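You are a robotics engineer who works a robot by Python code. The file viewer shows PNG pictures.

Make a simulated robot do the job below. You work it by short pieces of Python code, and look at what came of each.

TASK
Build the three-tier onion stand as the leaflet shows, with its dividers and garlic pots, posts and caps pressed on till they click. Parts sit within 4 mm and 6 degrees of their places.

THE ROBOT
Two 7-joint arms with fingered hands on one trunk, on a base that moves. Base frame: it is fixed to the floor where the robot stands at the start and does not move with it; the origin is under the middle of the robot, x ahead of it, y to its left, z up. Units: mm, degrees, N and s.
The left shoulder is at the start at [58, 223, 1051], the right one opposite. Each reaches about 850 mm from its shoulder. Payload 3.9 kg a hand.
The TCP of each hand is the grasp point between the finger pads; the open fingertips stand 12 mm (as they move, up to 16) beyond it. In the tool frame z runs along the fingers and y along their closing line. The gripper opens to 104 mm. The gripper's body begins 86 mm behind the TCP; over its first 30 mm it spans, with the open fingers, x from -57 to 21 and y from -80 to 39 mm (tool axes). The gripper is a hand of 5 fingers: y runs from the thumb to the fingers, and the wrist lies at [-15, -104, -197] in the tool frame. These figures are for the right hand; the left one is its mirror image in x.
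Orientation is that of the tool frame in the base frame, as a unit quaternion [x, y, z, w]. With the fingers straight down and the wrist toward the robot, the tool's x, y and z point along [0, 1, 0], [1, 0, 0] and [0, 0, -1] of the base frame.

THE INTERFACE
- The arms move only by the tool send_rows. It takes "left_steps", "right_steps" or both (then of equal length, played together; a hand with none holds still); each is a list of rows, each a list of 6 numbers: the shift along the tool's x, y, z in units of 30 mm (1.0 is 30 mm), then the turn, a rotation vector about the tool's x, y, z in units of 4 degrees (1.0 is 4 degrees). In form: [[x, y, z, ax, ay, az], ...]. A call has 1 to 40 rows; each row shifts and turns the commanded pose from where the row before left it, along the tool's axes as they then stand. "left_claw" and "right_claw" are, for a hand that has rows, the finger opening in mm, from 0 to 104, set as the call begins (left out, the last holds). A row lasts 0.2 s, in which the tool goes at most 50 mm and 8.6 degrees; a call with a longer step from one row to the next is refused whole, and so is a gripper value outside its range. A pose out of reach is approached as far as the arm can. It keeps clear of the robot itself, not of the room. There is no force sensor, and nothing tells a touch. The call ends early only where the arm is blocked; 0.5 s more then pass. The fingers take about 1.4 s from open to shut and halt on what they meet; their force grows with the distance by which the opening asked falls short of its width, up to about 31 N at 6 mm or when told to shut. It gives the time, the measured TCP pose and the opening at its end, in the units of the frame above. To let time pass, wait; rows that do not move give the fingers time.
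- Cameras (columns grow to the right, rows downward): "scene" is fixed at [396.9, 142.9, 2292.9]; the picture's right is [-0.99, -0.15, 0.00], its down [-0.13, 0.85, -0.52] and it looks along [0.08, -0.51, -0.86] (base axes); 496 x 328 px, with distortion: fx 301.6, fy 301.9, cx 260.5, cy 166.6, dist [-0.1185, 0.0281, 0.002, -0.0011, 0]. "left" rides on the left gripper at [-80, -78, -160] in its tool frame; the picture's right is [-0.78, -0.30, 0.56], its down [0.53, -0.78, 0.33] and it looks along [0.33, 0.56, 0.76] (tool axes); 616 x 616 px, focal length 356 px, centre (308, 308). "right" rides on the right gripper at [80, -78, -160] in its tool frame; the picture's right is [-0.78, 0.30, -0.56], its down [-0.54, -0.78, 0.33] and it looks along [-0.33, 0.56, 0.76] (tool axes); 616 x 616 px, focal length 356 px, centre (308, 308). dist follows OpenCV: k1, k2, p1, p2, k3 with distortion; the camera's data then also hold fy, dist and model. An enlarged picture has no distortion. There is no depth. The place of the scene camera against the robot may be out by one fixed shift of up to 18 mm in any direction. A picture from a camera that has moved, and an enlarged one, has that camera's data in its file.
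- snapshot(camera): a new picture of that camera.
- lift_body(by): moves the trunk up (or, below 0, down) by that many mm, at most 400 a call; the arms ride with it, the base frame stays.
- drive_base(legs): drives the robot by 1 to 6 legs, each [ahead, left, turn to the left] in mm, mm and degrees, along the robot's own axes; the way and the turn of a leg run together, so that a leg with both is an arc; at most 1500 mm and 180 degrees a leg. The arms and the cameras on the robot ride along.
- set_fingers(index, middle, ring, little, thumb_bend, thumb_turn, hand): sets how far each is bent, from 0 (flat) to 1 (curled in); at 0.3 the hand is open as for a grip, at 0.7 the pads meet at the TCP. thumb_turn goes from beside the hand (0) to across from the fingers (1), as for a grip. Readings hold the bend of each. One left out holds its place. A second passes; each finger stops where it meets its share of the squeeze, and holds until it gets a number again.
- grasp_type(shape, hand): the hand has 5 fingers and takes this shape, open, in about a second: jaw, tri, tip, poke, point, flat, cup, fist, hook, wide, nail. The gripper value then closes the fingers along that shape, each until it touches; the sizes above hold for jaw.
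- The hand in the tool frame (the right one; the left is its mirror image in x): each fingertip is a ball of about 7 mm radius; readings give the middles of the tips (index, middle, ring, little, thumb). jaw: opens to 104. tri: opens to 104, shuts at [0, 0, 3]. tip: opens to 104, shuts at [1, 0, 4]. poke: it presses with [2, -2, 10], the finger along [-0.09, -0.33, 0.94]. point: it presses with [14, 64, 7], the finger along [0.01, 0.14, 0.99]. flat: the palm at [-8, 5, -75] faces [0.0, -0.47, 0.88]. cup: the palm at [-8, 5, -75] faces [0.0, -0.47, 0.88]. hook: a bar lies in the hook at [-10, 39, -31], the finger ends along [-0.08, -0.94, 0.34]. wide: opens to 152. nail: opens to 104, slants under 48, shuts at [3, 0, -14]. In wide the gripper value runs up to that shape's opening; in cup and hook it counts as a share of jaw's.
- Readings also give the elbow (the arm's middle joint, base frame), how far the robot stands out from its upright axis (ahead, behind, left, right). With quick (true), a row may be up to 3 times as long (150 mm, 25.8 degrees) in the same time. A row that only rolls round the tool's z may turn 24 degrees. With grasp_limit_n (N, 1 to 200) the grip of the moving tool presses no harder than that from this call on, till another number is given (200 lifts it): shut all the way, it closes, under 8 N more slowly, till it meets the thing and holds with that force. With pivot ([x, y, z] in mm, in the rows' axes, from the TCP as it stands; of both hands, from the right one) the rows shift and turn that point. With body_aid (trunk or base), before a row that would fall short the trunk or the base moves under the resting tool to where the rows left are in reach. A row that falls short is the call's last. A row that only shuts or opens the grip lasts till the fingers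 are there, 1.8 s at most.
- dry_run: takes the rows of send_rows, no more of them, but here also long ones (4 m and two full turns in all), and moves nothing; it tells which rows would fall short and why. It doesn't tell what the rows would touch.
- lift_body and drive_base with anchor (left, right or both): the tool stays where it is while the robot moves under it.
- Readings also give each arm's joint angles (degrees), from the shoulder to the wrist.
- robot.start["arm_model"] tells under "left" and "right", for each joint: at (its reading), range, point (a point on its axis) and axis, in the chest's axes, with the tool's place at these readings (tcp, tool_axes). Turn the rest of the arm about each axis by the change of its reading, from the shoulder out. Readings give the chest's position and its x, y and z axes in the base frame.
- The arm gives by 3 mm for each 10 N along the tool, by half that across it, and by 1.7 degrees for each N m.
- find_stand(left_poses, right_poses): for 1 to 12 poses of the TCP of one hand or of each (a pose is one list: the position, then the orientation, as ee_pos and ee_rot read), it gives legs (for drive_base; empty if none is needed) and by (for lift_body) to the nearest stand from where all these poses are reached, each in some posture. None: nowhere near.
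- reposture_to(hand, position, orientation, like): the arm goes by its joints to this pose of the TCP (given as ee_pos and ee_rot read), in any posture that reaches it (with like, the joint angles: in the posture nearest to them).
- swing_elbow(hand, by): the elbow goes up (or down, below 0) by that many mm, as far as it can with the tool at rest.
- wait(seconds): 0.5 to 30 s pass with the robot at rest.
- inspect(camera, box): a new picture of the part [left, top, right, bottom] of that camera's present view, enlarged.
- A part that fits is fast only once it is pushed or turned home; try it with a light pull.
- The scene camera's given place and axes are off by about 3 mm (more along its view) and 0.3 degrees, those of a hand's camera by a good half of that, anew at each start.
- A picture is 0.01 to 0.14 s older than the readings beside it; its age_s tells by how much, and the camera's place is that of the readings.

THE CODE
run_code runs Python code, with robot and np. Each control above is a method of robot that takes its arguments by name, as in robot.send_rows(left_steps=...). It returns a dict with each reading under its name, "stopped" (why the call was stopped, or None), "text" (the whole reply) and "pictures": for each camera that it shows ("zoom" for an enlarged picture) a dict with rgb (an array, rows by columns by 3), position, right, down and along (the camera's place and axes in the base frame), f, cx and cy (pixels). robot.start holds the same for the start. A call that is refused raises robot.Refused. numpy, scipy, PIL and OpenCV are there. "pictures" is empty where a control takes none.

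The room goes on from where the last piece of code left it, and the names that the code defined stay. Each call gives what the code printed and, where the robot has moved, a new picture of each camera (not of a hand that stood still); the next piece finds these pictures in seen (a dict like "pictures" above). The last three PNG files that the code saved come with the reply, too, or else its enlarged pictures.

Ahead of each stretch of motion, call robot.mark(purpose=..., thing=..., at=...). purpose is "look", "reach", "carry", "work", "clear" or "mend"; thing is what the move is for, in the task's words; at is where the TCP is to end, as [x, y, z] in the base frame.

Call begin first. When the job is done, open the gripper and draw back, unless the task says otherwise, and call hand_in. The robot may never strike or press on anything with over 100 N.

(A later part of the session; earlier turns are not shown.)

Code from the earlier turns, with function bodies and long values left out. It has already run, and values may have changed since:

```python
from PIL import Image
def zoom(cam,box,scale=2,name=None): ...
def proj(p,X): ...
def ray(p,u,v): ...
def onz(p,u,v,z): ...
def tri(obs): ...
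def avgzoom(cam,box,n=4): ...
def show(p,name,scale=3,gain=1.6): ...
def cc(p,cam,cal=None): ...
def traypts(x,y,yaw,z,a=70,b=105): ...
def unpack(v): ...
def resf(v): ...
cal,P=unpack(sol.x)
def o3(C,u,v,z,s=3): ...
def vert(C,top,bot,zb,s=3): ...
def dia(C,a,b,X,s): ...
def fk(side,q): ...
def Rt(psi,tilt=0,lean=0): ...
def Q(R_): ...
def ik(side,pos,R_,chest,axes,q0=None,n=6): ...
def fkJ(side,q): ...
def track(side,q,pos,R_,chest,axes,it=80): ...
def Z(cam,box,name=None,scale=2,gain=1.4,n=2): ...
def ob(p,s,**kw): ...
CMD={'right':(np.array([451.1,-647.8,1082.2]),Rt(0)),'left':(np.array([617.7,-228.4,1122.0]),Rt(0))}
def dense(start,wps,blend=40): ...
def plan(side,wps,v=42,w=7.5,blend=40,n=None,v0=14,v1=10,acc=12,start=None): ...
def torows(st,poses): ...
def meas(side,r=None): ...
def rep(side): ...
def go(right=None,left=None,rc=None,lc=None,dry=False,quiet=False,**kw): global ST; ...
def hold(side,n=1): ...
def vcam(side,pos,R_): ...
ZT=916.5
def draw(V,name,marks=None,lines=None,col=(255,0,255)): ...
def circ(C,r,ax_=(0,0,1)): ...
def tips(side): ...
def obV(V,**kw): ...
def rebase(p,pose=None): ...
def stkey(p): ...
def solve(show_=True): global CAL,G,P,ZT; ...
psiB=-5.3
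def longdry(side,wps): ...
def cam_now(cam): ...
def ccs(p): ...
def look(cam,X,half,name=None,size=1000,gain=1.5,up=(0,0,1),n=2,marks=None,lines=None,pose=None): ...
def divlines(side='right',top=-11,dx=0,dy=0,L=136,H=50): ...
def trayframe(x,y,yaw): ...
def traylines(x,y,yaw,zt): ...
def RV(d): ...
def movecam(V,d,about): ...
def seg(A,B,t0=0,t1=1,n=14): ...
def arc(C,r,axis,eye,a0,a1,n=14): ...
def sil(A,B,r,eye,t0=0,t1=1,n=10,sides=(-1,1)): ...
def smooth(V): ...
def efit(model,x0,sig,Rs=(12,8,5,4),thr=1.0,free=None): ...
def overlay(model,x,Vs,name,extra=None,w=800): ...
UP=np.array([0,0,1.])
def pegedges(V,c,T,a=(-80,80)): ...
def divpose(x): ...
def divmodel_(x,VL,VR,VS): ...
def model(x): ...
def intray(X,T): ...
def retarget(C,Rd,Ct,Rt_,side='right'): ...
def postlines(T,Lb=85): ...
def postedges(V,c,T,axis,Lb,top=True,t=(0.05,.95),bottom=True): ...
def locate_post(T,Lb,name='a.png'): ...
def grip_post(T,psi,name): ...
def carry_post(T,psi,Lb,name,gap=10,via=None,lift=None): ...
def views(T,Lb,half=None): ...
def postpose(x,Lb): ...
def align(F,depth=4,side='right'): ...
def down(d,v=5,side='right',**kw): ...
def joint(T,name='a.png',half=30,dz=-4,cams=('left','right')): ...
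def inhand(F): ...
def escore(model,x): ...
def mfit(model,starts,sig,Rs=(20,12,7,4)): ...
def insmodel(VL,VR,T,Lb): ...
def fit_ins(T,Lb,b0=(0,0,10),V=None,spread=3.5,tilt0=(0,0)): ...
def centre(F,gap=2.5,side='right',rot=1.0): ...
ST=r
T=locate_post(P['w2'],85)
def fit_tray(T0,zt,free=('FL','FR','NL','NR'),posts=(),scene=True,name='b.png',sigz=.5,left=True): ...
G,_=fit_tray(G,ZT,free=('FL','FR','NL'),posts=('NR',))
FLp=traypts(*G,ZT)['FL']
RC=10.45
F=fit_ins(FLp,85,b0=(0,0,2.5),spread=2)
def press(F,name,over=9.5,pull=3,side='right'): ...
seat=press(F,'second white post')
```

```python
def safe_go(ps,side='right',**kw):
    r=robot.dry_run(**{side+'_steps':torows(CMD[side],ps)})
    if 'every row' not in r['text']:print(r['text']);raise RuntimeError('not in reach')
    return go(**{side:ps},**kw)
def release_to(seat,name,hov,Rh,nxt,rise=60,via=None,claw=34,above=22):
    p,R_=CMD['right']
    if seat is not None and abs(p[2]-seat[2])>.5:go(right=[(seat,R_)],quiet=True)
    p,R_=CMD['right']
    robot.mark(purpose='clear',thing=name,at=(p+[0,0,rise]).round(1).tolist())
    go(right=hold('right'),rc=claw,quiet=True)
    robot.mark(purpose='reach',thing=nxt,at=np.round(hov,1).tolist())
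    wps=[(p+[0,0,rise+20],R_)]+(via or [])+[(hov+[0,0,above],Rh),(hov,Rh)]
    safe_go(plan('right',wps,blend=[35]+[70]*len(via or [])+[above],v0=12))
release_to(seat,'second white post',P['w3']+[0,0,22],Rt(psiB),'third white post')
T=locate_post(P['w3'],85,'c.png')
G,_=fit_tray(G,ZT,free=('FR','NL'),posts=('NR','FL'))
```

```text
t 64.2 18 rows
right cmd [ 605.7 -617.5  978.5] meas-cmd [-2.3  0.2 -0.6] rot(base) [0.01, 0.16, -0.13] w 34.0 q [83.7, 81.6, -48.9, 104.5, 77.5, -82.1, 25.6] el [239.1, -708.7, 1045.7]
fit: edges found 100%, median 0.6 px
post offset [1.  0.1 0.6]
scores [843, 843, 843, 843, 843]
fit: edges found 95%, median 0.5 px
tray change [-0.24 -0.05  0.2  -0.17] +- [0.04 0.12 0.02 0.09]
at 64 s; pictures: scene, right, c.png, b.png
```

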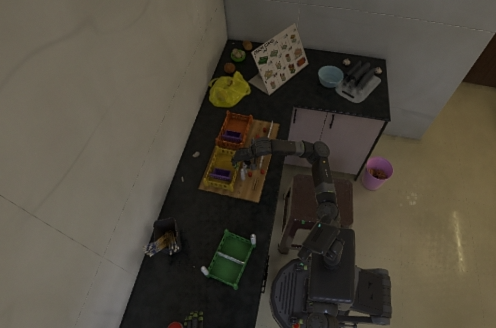

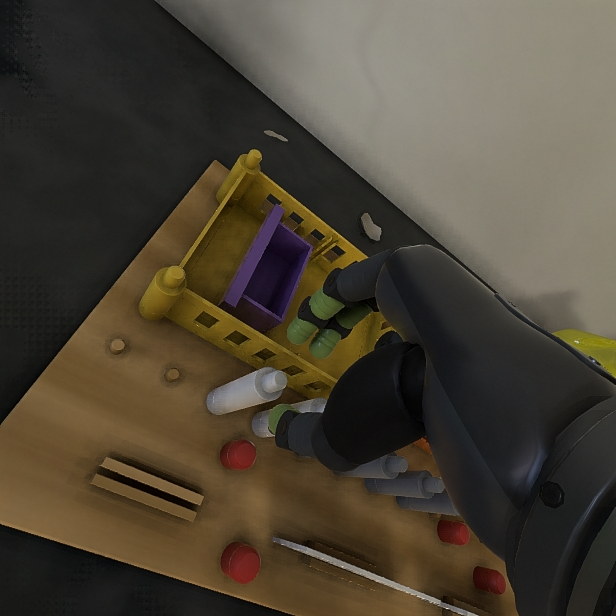

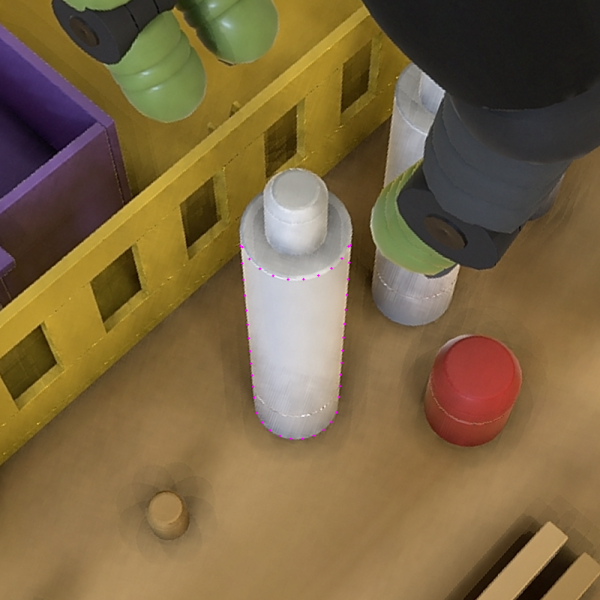

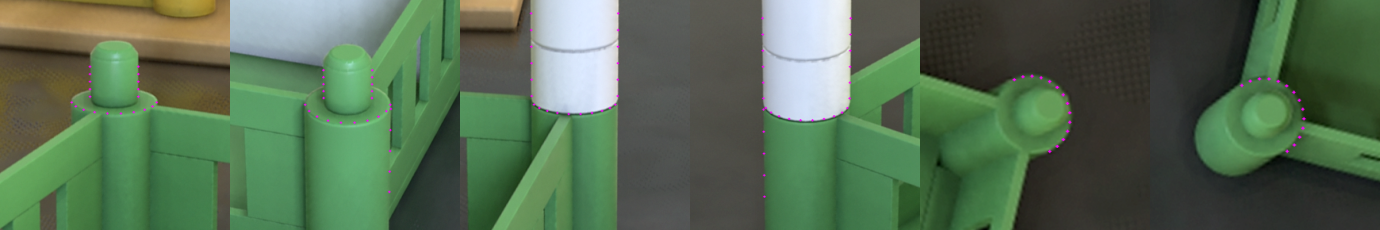

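```python
GOFF=np.array([-0.3,-1,-22.])
grip_post(T,psiB,'third white post')
Tp=traypts(*G,ZT)['NL']
if carry_post(Tp,20,85,'third white post',gap=6,via=[((588,-270,1025),Rt(10))]):F=fit_ins(Tp,85,b0=(0,0,6));print(ST['right_fingertips'])
```

```text
t 66.7 1 rows
right cmd [ 607.7 -617.1  935.1] meas-cmd [0.2 0.6 2.1] rot(base) [-0.24, 0.09, 0.03] w 14.3 q [78.0, 84.0, -51.5, 106.7, 75.9, -74.0, 27.4] el [223.9, -710.8, 1046.4]
[[9.1, 14.0, 4.4], [-9.2, 12.9, 4.0], [-25.0, -7.1, -60.6], [-35.8, -7.9, -65.6], [0.1, -14.4, 3.0]]
t 71.3 18 rows
right cmd [ 542.2  -62.1 1000.4] meas-cmd [ 3.1  0.7 -0.3] rot(base) [0.09, -0.07, -0.21] w 13.4 q [114.7, 6.8, -77.1, 105.4, 71.8, -92.7, 77.9] el [491.4, -406.6, 1143.0]
scores [981, 975, 946, 909, 650]
fit: edges found 96%, median 0.4 px
peg [-0.06 -0.18  0.29] cam [ 0.35  3.36 -0.87] bottom-peg [0.38 2.78 5.35] tilt [1.55 0.76] in hand [ -0.7    1.67 -22.46] [-1.01 -1.29 76.49]
[[9.7, 12.6, 4.7], [-9.4, 12.2, 3.4], [-25.2, -5.0, -65.6], [-37.4, -5.5, -70.4], [0.2, -15.2, 2.4]]
at 71 s; pictures: scene, right, a.png
```

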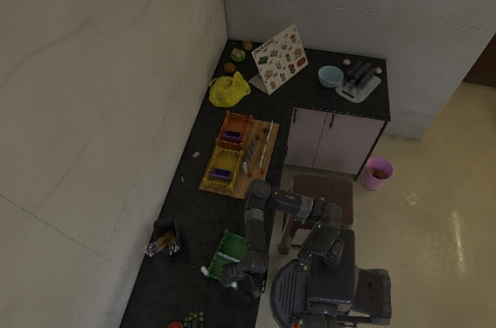

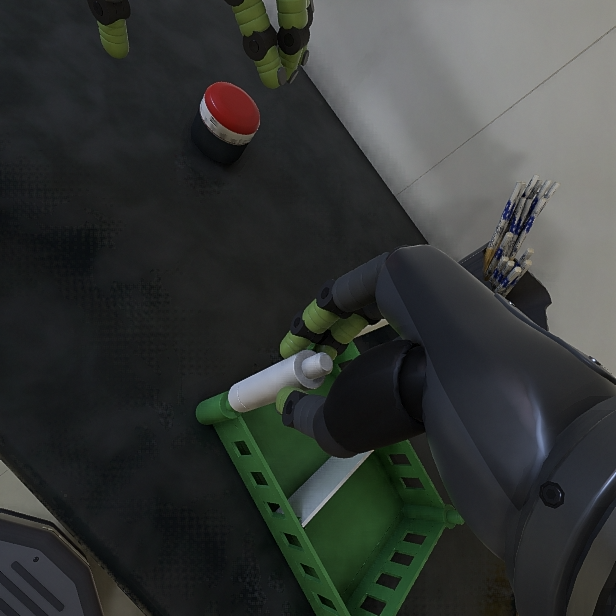

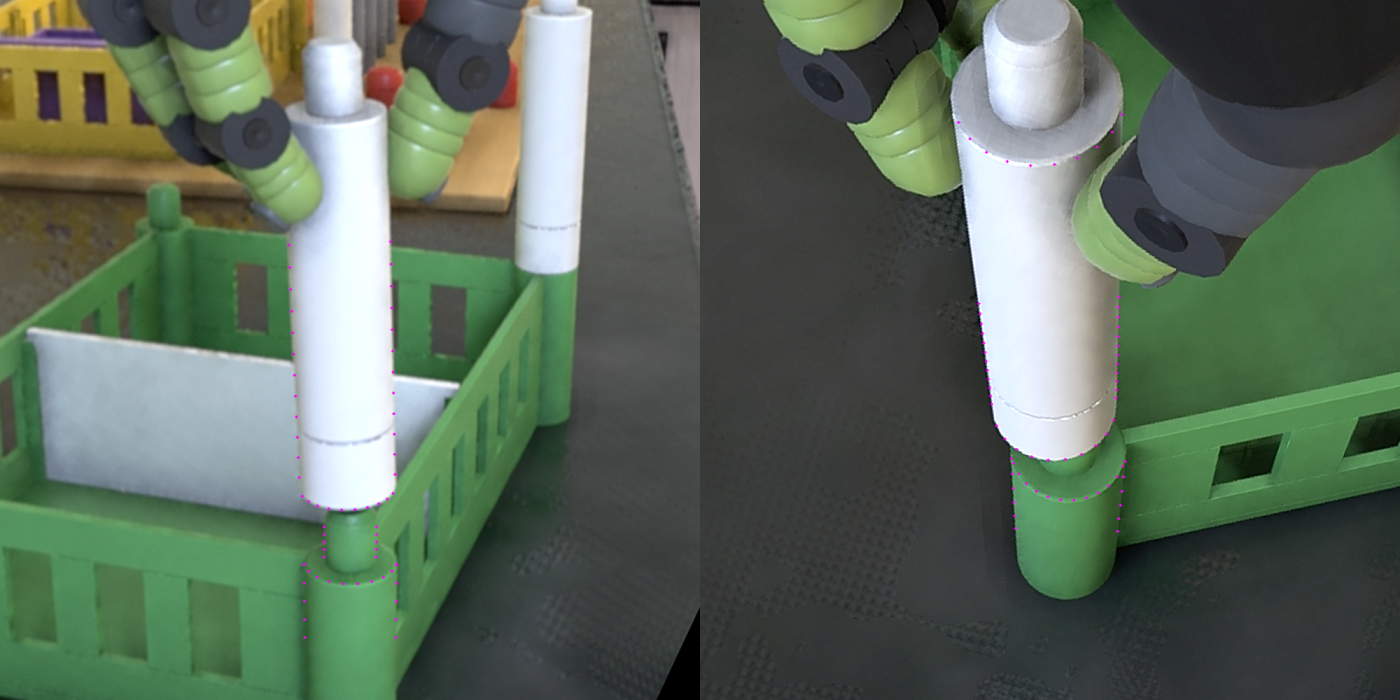

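```python
def centre_press(F,Tp,Lb,name,**kw):
    d=F['B']-F['T']
    if np.hypot(*d[:2])>0.9 or np.hypot(*F['x'][3:5])>1.2:
        centre(F);F=fit_ins(Tp,Lb,b0=(0,0,2.5),spread=2);d=F['B']-F['T']
    if np.hypot(*d[:2])<1.4 and np.hypot(*F['x'][3:5])<1.5:return F,press(F,name,**kw)
    print('not pressed');return F,None
F,seat=centre_press(F,Tp,85,'third white post')
```

```text
t 72.2 2 rows
right cmd [539.8 -65.9 997.6] meas-cmd [0.2 0.9 1.6] rot(base) [0.07, 0.13, -0.21] w 13.4 q [114.4, 7.9, -77.3, 108.1, 70.3, -92.6, 79.6] el [490.0, -414.2, 1140.1]
scores [1023, 1014, 798, 740, 703]
fit: edges found 96%, median 0.5 px
peg [-0.09  0.21  0.35] cam [-0.26  2.1  -1.38] bottom-peg [-0.76 -1.72  2.09] tilt [0.29 0.14] in hand [ -0.64   2.06 -22.67] [-1.   -1.44 76.27]
not pressed
at 72 s; pictures: scene, right, a.png
```

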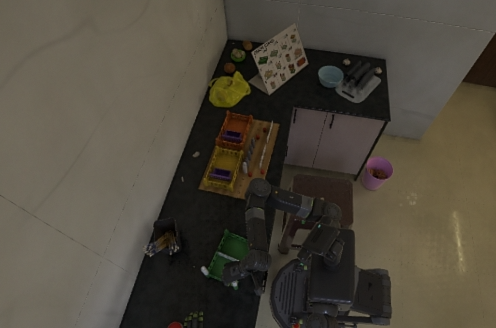

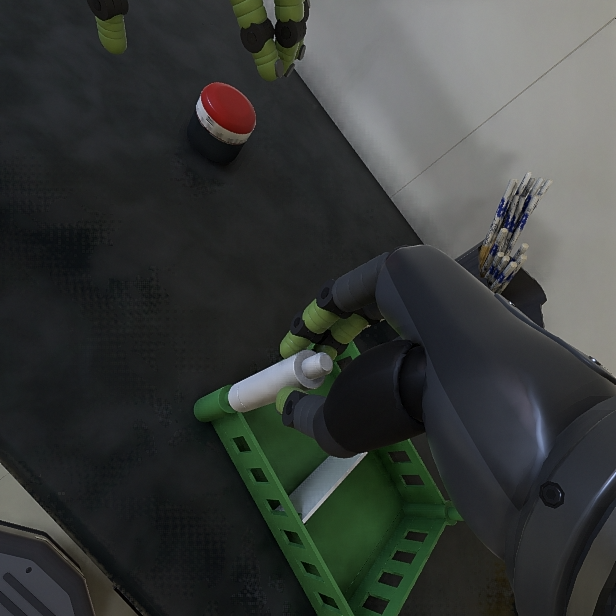

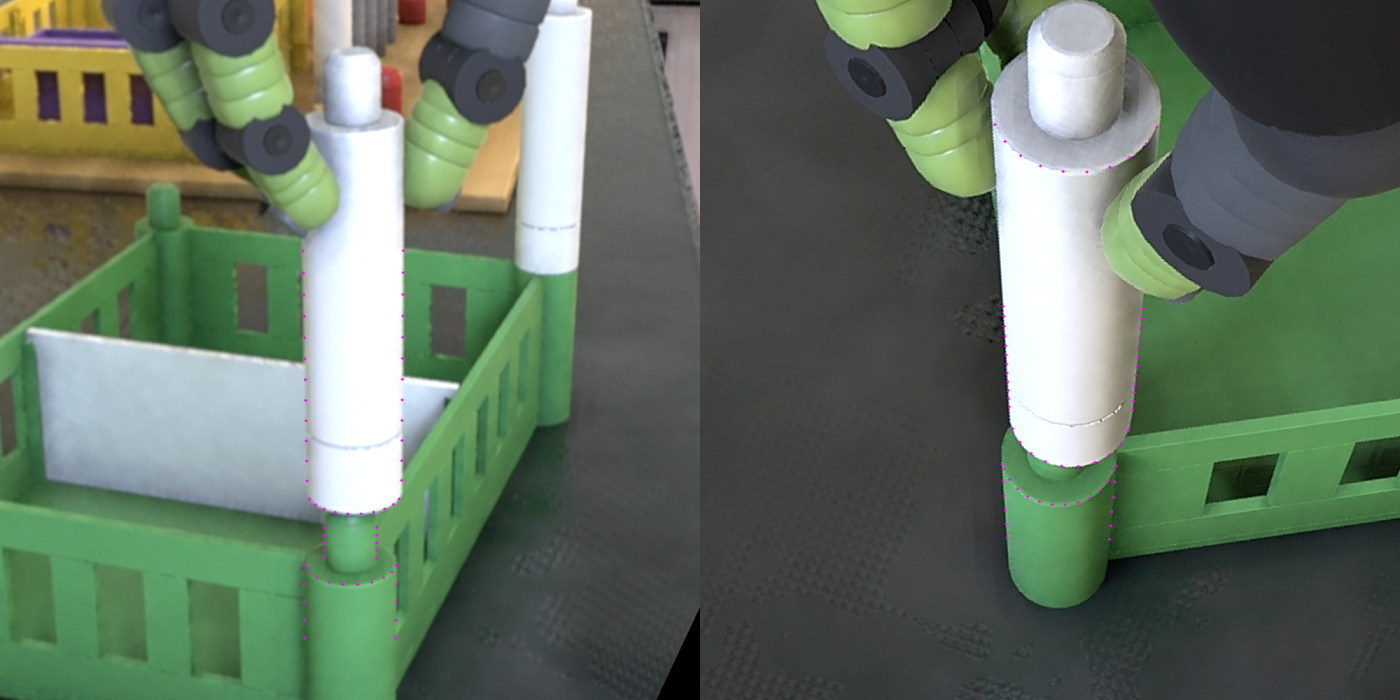

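```python
def press(F,name,over=9.5,pull=3,side='right',k=.85):
    p,R_=CMD[side];d=F['B']-F['T'];seat=p-[d[0]*k,d[1]*k,d[2]+14]
    robot.mark(purpose='work',thing=name,at=(seat-[0,0,over]).round(1).tolist())
    zs=([max(15.2,min(14+d[2],16))] if np.hypot(*d[:2])>.8 or d[2]>3.5 else [])+[12.5,9,5,1,-2.5,-6,-over]
    go(**{side:[(seat+[0,0,z],R_) for z in zs]})
    Va=look('left',F['T']+[0,0,-33],45,size=500);Vc=look('right',F['T']+[0,0,-14],25,size=500)
    Vs=[Va,Vc]
    if pull:
        go(**{side:[(seat+[0,0,z],R_) for z in(-4,0,pull)]});Vs.append(look('left',F['T']+[0,0,-33],45,size=500))
    Image.fromarray(np.concatenate([draw(V,None) for V in Vs],1)).save('b.png');return seat
seat=press(F,'third white post')
```

```text
t 74.1 8 rows
right cmd [540.4 -64.5 972. ] meas-cmd [-0.1  1.   6.9] rot(base) [0.57, -0.36, -0.04] w 13.4 q [112.3, 8.1, -78.9, 109.6, 67.5, -91.4, 80.8] el [491.8, -417.2, 1128.2]
t 75.2 3 rows
right cmd [540.4 -64.5 984.5] meas-cmd [-0.8  1.4  1.3] rot(base) [0.07, 0.13, -0.21] w 13.1 q [112.9, 7.7, -78.3, 109.0, 68.7, -92.3, 80.4] el [491.3, -414.4, 1130.1]
at 75 s; pictures: scene, right, b.png
```

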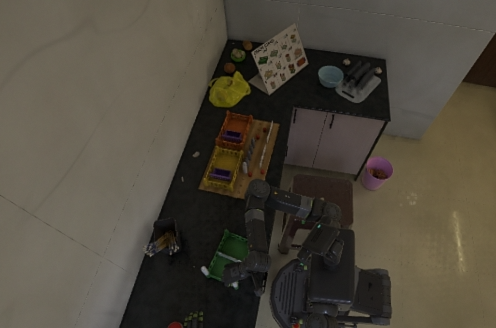

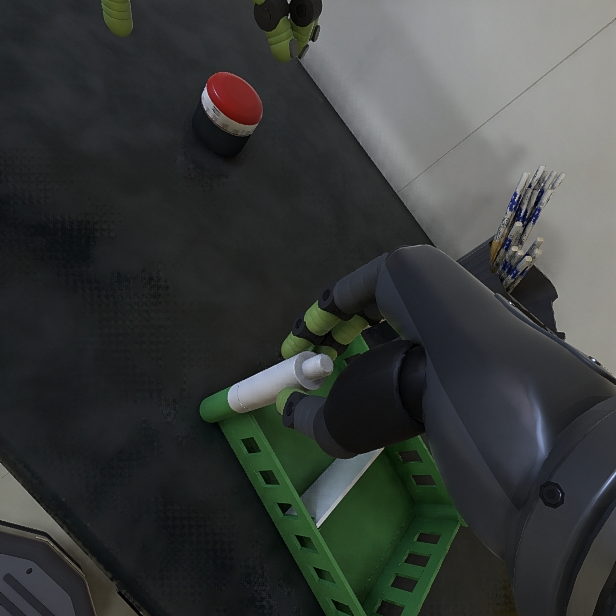

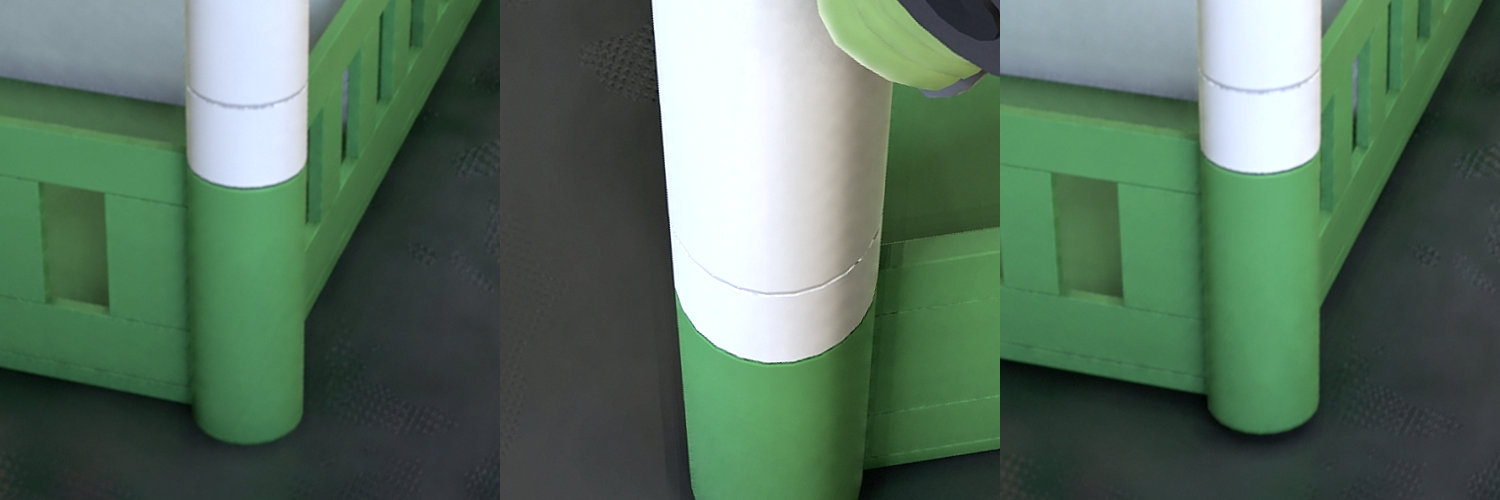

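```python
release_to(seat,'third white post',P['w4']+[0,0,22],Rt(psiB),'fourth white post',via=[((585,-300,1055),Rt(10))])
T=locate_post(P['w4'],85,'c.png')
G,_=fit_tray(G,ZT,free=('FR',),posts=('NR','FL','NL'),name=None)
if np.linalg.norm(T-P['w4'])<3:
    grip_post(T,psiB,'fourth white post')
    Tp=traypts(*G,ZT)['FR']
    if carry_post(Tp+[0,-1.5,0],20,85,'fourth white post',gap=6):F=fit_ins(Tp,85,b0=(0,0,6));print(ST['right_fingertips'])
```

```text
t 82.3 19 rows
right cmd [ 601.8 -660.3  978.7] meas-cmd [ 0.2 -0.5 -0.2] rot(base) [0.08, 0.08, 0.11] w 33.4 q [100.0, 85.2, -66.7, 98.5, 82.1, -78.0, 18.0] el [219.0, -711.4, 1056.3]
fit: edges found 100%, median 0.2 px
post offset [0.1 1.  1.3]
scores [905, 905, 904, 903, 903]
fit: edges found 99%, median 0.6 px
tray change [-0.12 -0.38  0.2  -0.25] +- [0.04 0.13 0.02 0.09]
t 84.5 1 rows
right cmd [ 602.9 -659.1  936. ] meas-cmd [ 1.8  1.5 -0.1] rot(base) [0.08, 0.08, 0.11] w 14.0 q [95.0, 87.3, -69.3, 101.0, 80.8, -70.6, 19.6] el [209.9, -711.8, 1053.8]
[[8.8, 11.0, 4.5], [-8.9, 12.9, 3.0], [-24.6, -7.2, -58.3], [-36.5, -7.5, -63.7], [0.0, -17.3, 3.0]]
t 88.4 14 rows
right cmd [ 629.9 -300.6 1000.4] meas-cmd [ 2.1  0.2 -1.1] rot(base) [0.09, -0.07, -0.05] w 12.8 q [105.8, 45.2, -69.6, 111.1, 76.5, -85.4, 45.1] el [418.6, -604.7, 1082.6]
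scores [999, 996, 691, 689, 546]
fit: edges found 94%, median 0.5 px
peg [-0.56  0.25  0.23] cam [-1.16  2.41 -0.52] bottom-peg [-0.7  -2.76  4.54] tilt [1.43 1.5 ] in hand [ -1.89   0.94 -21.22] [-3.48 -2.27 77.71]
[[8.8, 11.0, 4.5], [-8.4, 13.0, 3.8], [-24.8, -5.0, -65.2], [-37.1, -4.9, -70.7], [0.0, -16.2, 2.6]]
at 88 s; pictures: scene, right, c.png, a.png
```

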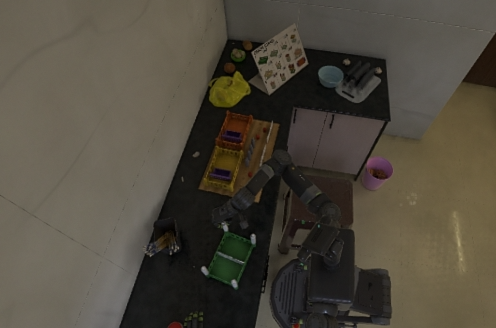

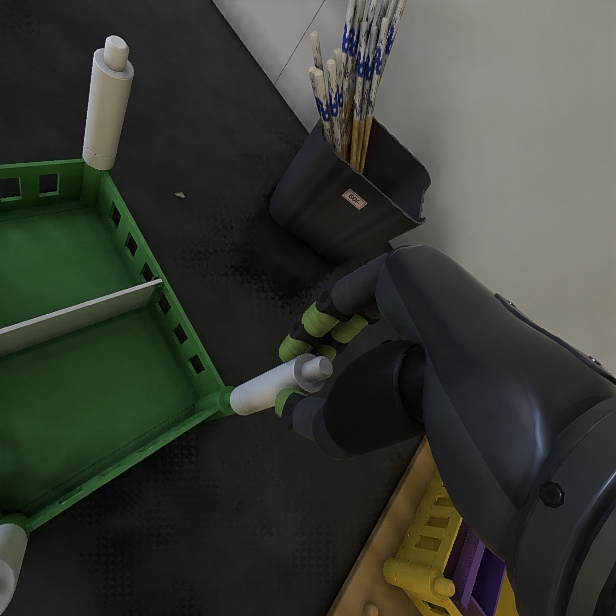

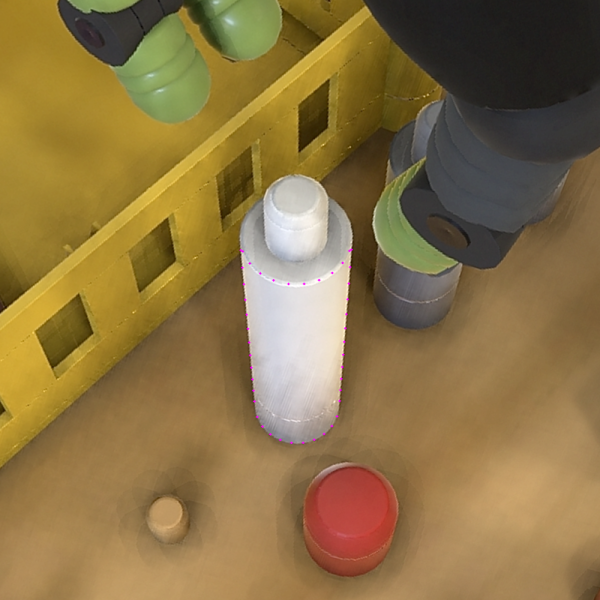

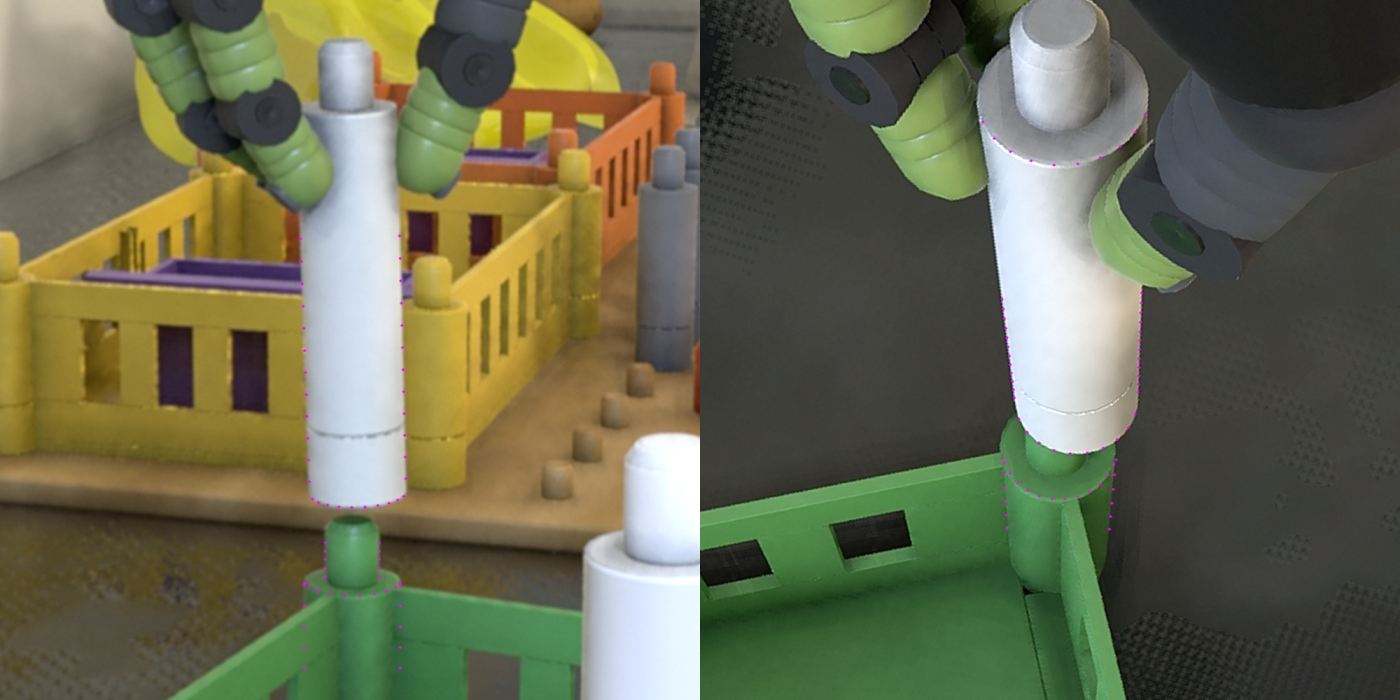

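```python
def centre_press(F,Tp,Lb,name,**kw):
    d=F['B']-F['T']
    if np.hypot(*d[:2])>1.2 or np.hypot(*F['x'][3:5])>1.2:
        centre(F);F=fit_ins(Tp,Lb,b0=(0,0,2.5),spread=2);d=F['B']-F['T']
    if np.hypot(*d[:2])<2.2 and np.hypot(*F['x'][3:5])<1.5:return F,press(F,name,**kw)
    print('not pressed');return F,None
F,seat=centre_press(F,Tp,85,'fourth white post')
```

```text
t 89.2 2 rows
right cmd [ 628.7 -299.9  998.5] meas-cmd [-0.1 -2.   0.5] rot(base) [-0.01, -0.04, 0.04] w 12.8 q [104.9, 46.5, -69.1, 112.9, 75.5, -83.6, 46.0] el [415.3, -612.9, 1080.2]
scores [1027, 1027, 1027, 1027, 1027]
fit: edges found 93%, median 0.5 px
peg [-0.58  0.97  0.38] cam [-1.21  1.22 -0.41] bottom-peg [ 0.07 -2.03  2.05] tilt [ 0.06 -0.01] in hand [ -2.08   1.08 -20.85] [-3.63 -2.21 78.09]
t 91.1 8 rows
right cmd [ 628.6 -298.2  972.9] meas-cmd [-0.  -0.4  7.4] rot(base) [0.23, -0.49, 0.04] w 13.5 q [102.7, 47.2, -70.8, 114.4, 72.9, -81.0, 47.1] el [410.3, -615.9, 1073.2]
t 92.1 3 rows
right cmd [ 628.6 -298.2  985.4] meas-cmd [ 0.2  0.9 -2.6] rot(base) [0.06, 0.06, 0.05] w 13.3 q [103.3, 46.8, -70.4, 113.9, 73.7, -82.0, 46.9] el [410.6, -616.0, 1076.0]
at 92 s; pictures: scene, right, a.png, b.png
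```

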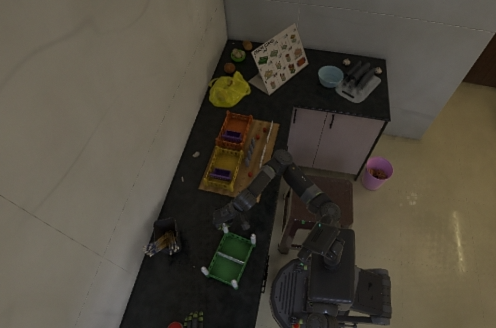

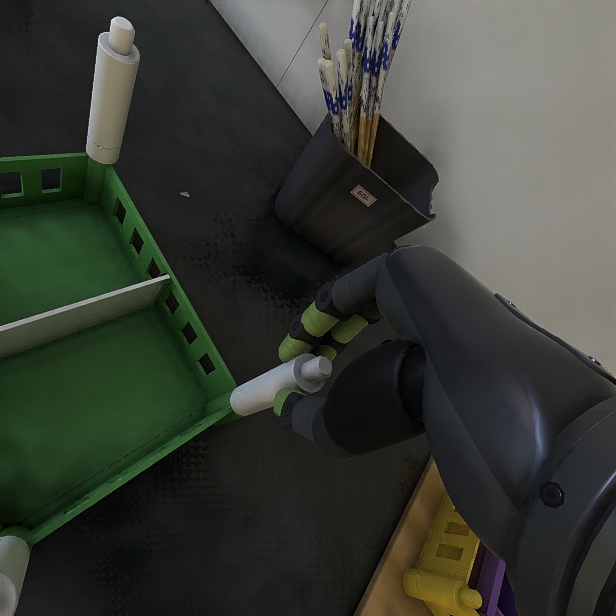

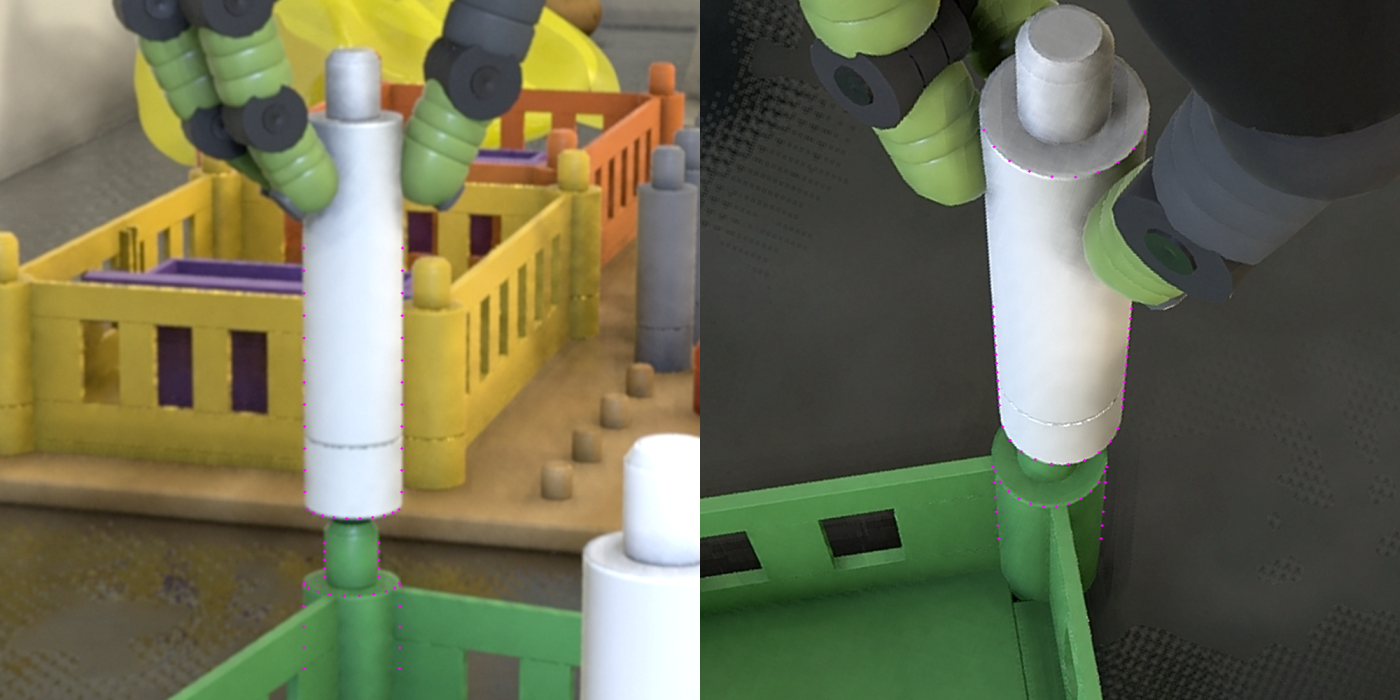

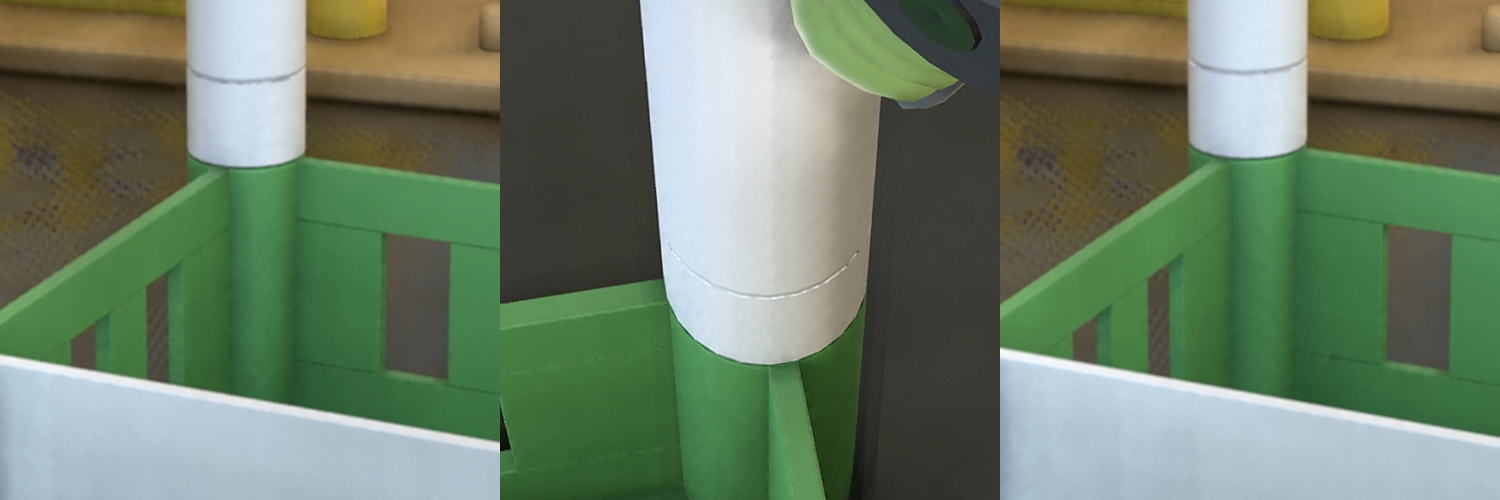

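```python
Y=[714.95,-650.55,-4.5];ZY=926.1
TILT=20
def wallgrip(T,zt):return trayframe(*T)(-70+1.3,0.5,zt-14-22.6),Rt(T[2],TILT)
gp,gR=wallgrip(Y,ZY)
pp,pR=wallgrip(G,ZT+85+54)
longdry('right',[(CMD['right'][0]+[0,0,60],Rt(20)),(gp+[0,0,60],gR),(gp,gR),(gp+[0,0,170],gR),(pp+[0,0,35],pR),(pp,pR)])
release_to(seat,'fourth white post',gp+[0,0,48],gR,'yellow tray',rise=45,claw=30,above=30)
V1=look('right',trayframe(*Y)(-70,10,895),45,'a.png',size=800,lines=traylines(*Y,ZY),marks=tips('right'))
V2=look('left',CMD['right'][0],70,'b.png',size=800,lines=traylines(*Y,ZY),marks=tips('right'))
```

```text
every row is in reach
right fingertips at the last pose, as now bent (base frame): [[531.0, -159.0, 1020.0], [529.0, -176.0, 1020.0], [487.0, -184.0, 1079.0], [482.0, -195.0, 1085.0], [505.0, -161.0, 1012.0]]
t 97.3 13 rows
right cmd [ 646.5 -644.7  937.5] meas-cmd [-1.3  1.   1.5] rot(base) [0.18, -0.15, 0.17] w 28.4 q [85.3, 91.7, -69.1, 108.7, 66.5, -44.0, 31.6] el [184.0, -716.8, 1053.9]
at 97 s; pictures: scene, right, a.png, b.png
```

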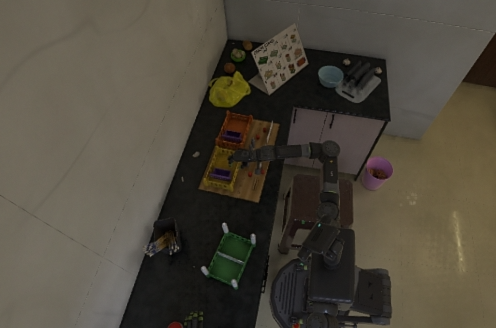

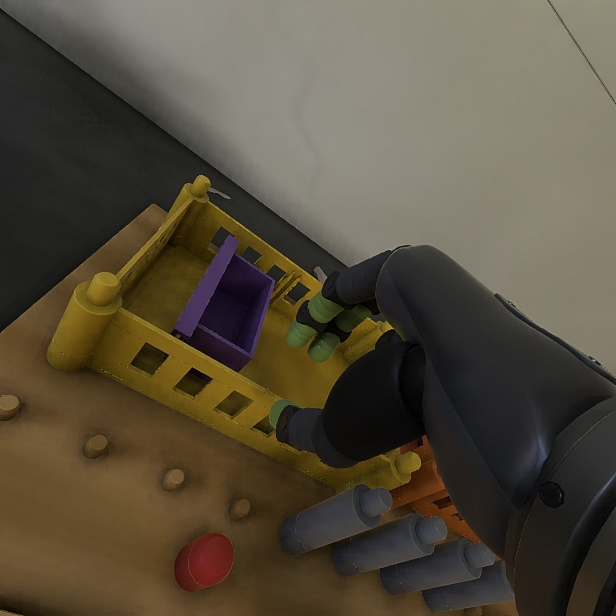

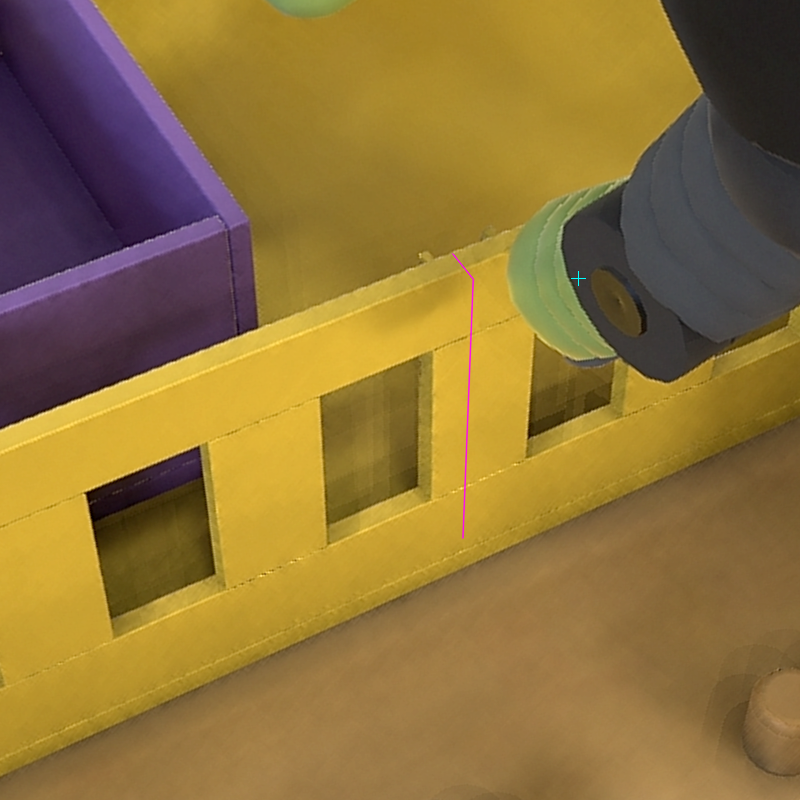

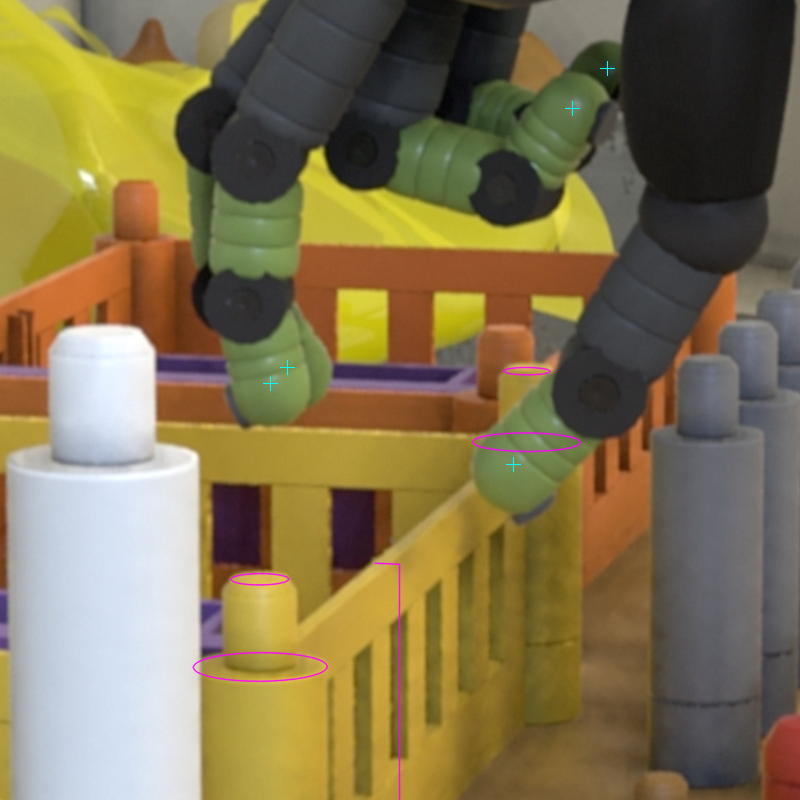

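```python
TILT=25
def wallgrip(T,zt):return trayframe(*T)(-70+1.0,0.2,zt-14-22),Rt(T[2],TILT)
gp,gR=wallgrip(Y,ZY)
robot.mark(purpose='reach',thing='yellow tray',at=gp.round(1).tolist())
go(right=plan('right',[(gp+[0,0,28],gR),(gp,gR)],v=16,v1=6,blend=5),rc=23)
r=go(right=hold('right',2),rc=0,grasp_limit_n=22);print(r['right_fingertips'],r['right_bend'])
V1=look('right',trayframe(*Y)(-70,10,895),45,'a.png',size=800,lines=traylines(*Y,ZY),marks=tips('right'))
V2=look('left',CMD['right'][0]+[40,0,10],100,'b.png',size=800,lines=traylines(*Y,ZY),marks=tips('right'))
```

```text
t 99.2 4 rows
right cmd [ 646.2 -644.9  890.1] meas-cmd [-0.2 -0.7  2. ] rot(base) [0.16, -0.01, 0.05] w 23.1 q [79.4, 94.2, -75.5, 111.3, 48.9, -30.3, 47.0] el [172.3, -715.7, 1056.7]
t 101.3 2 rows
right cmd [ 646.2 -644.9  890.1] meas-cmd [ 0.1 -1.1  0.6] rot(base) [0.18, 0.16, -0.02] w 0.9 q [79.5, 94.2, -75.4, 111.2, 49.2, -30.5, 46.7] el [172.5, -716.1, 1056.6]
[[7.2, 7.6, 4.3], [-8.8, 0.8, 1.2], [-25.0, -6.7, -63.3], [-35.9, -6.6, -68.8], [-0.7, -8.9, 0.9]] [0.68, 0.72, 1.0, 1.0, 0.68, 1.0]
at 101 s; pictures: scene, right, a.png, b.png
```

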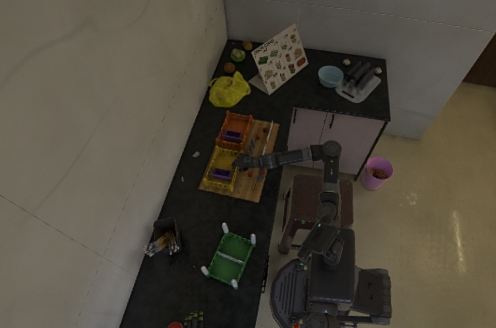

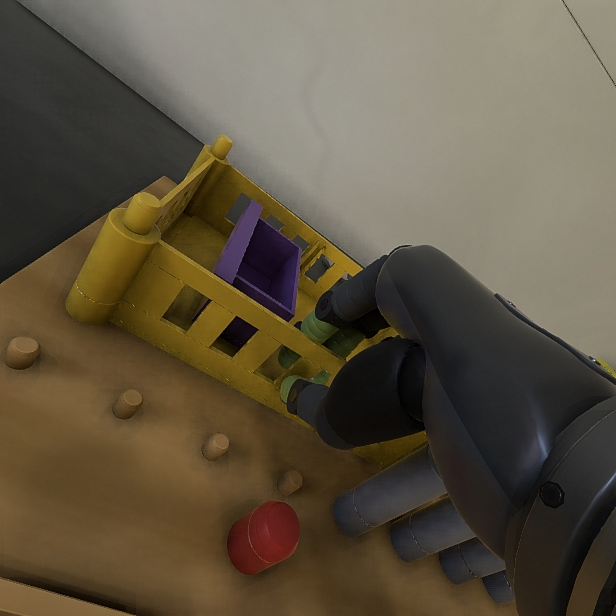

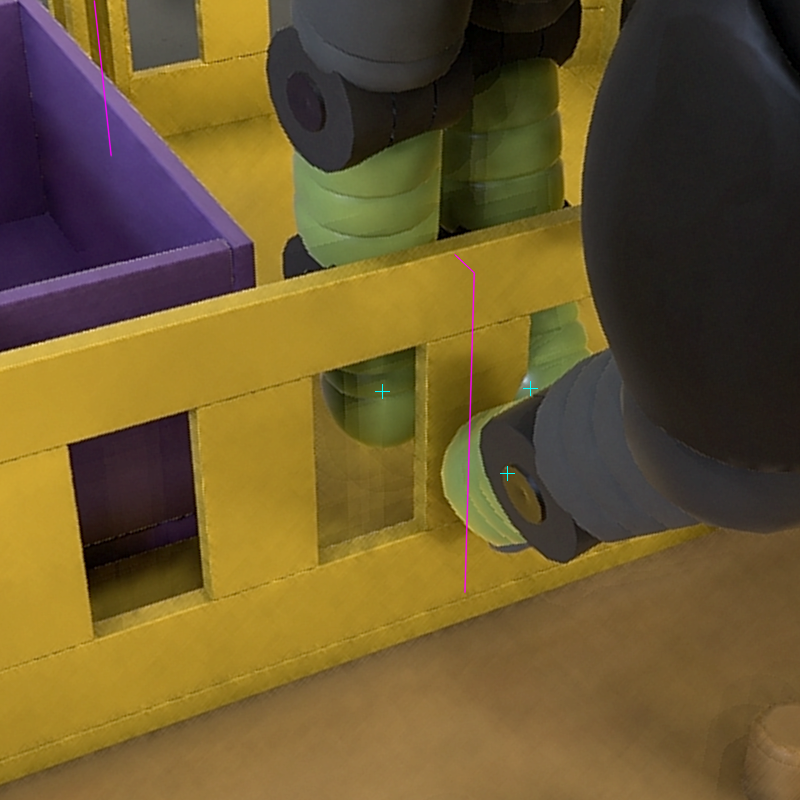

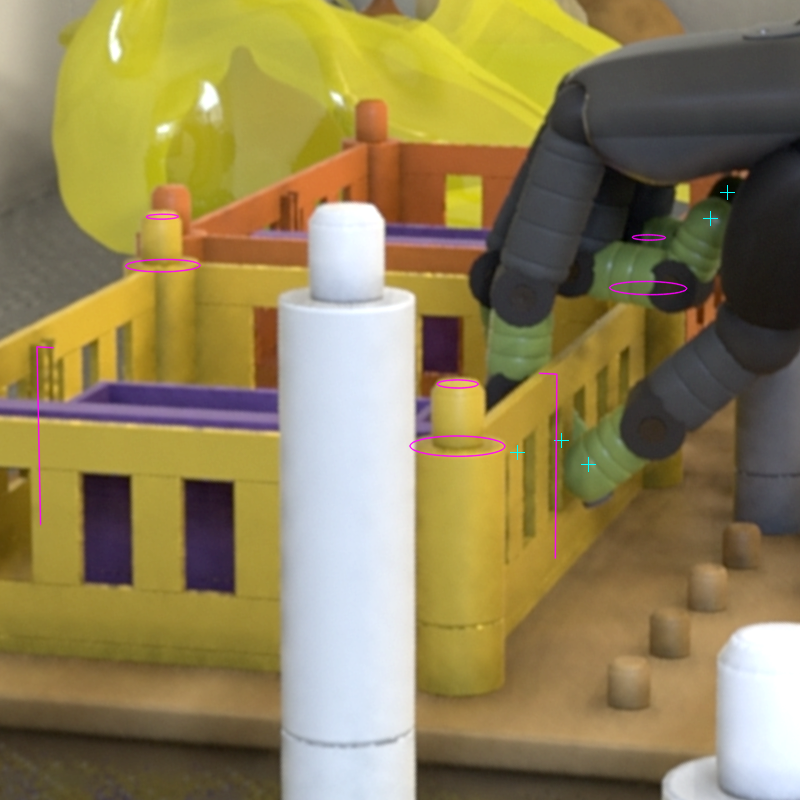

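```python
robot.mark(purpose='carry',thing='yellow tray',at=(gp+[0,0,15]).round(1).tolist())
go(right=plan('right',[(gp+[0,0,15],gR)],v=6,v0=4,v1=4));print(ST['right_fingertips'])
V1=look('right',trayframe(*Y)(-20,80,905),80,'a.png',size=800,lines=traylines(*Y,ZY+15))
V2=look('left',CMD['right'][0]+[70,0,0],115,'b.png',size=800,lines=traylines(*Y,ZY+15))
V3=look('scene',[Y[0],Y[1],930],150,'c.png',size=800,lines=traylines(*Y,ZY+15),up=(1,0,0))
```

```text
t 102.4 3 rows
right cmd [ 646.2 -644.9  905.1] meas-cmd [-0.3 -1.2 -0.2] rot(base) [0.05, 0.31, -0.14] w 0.0 q [80.2, 94.3, -73.5, 111.4, 53.0, -32.6, 43.4] el [170.0, -715.7, 1058.9]
[[9.8, 5.6, 3.9], [-7.9, 2.4, 2.8], [-24.7, -4.9, -64.3], [-37.8, -6.3, -70.4], [-0.8, -6.8, 2.8]]
at 102 s; pictures: scene, right, a.png, b.png, c.png
```

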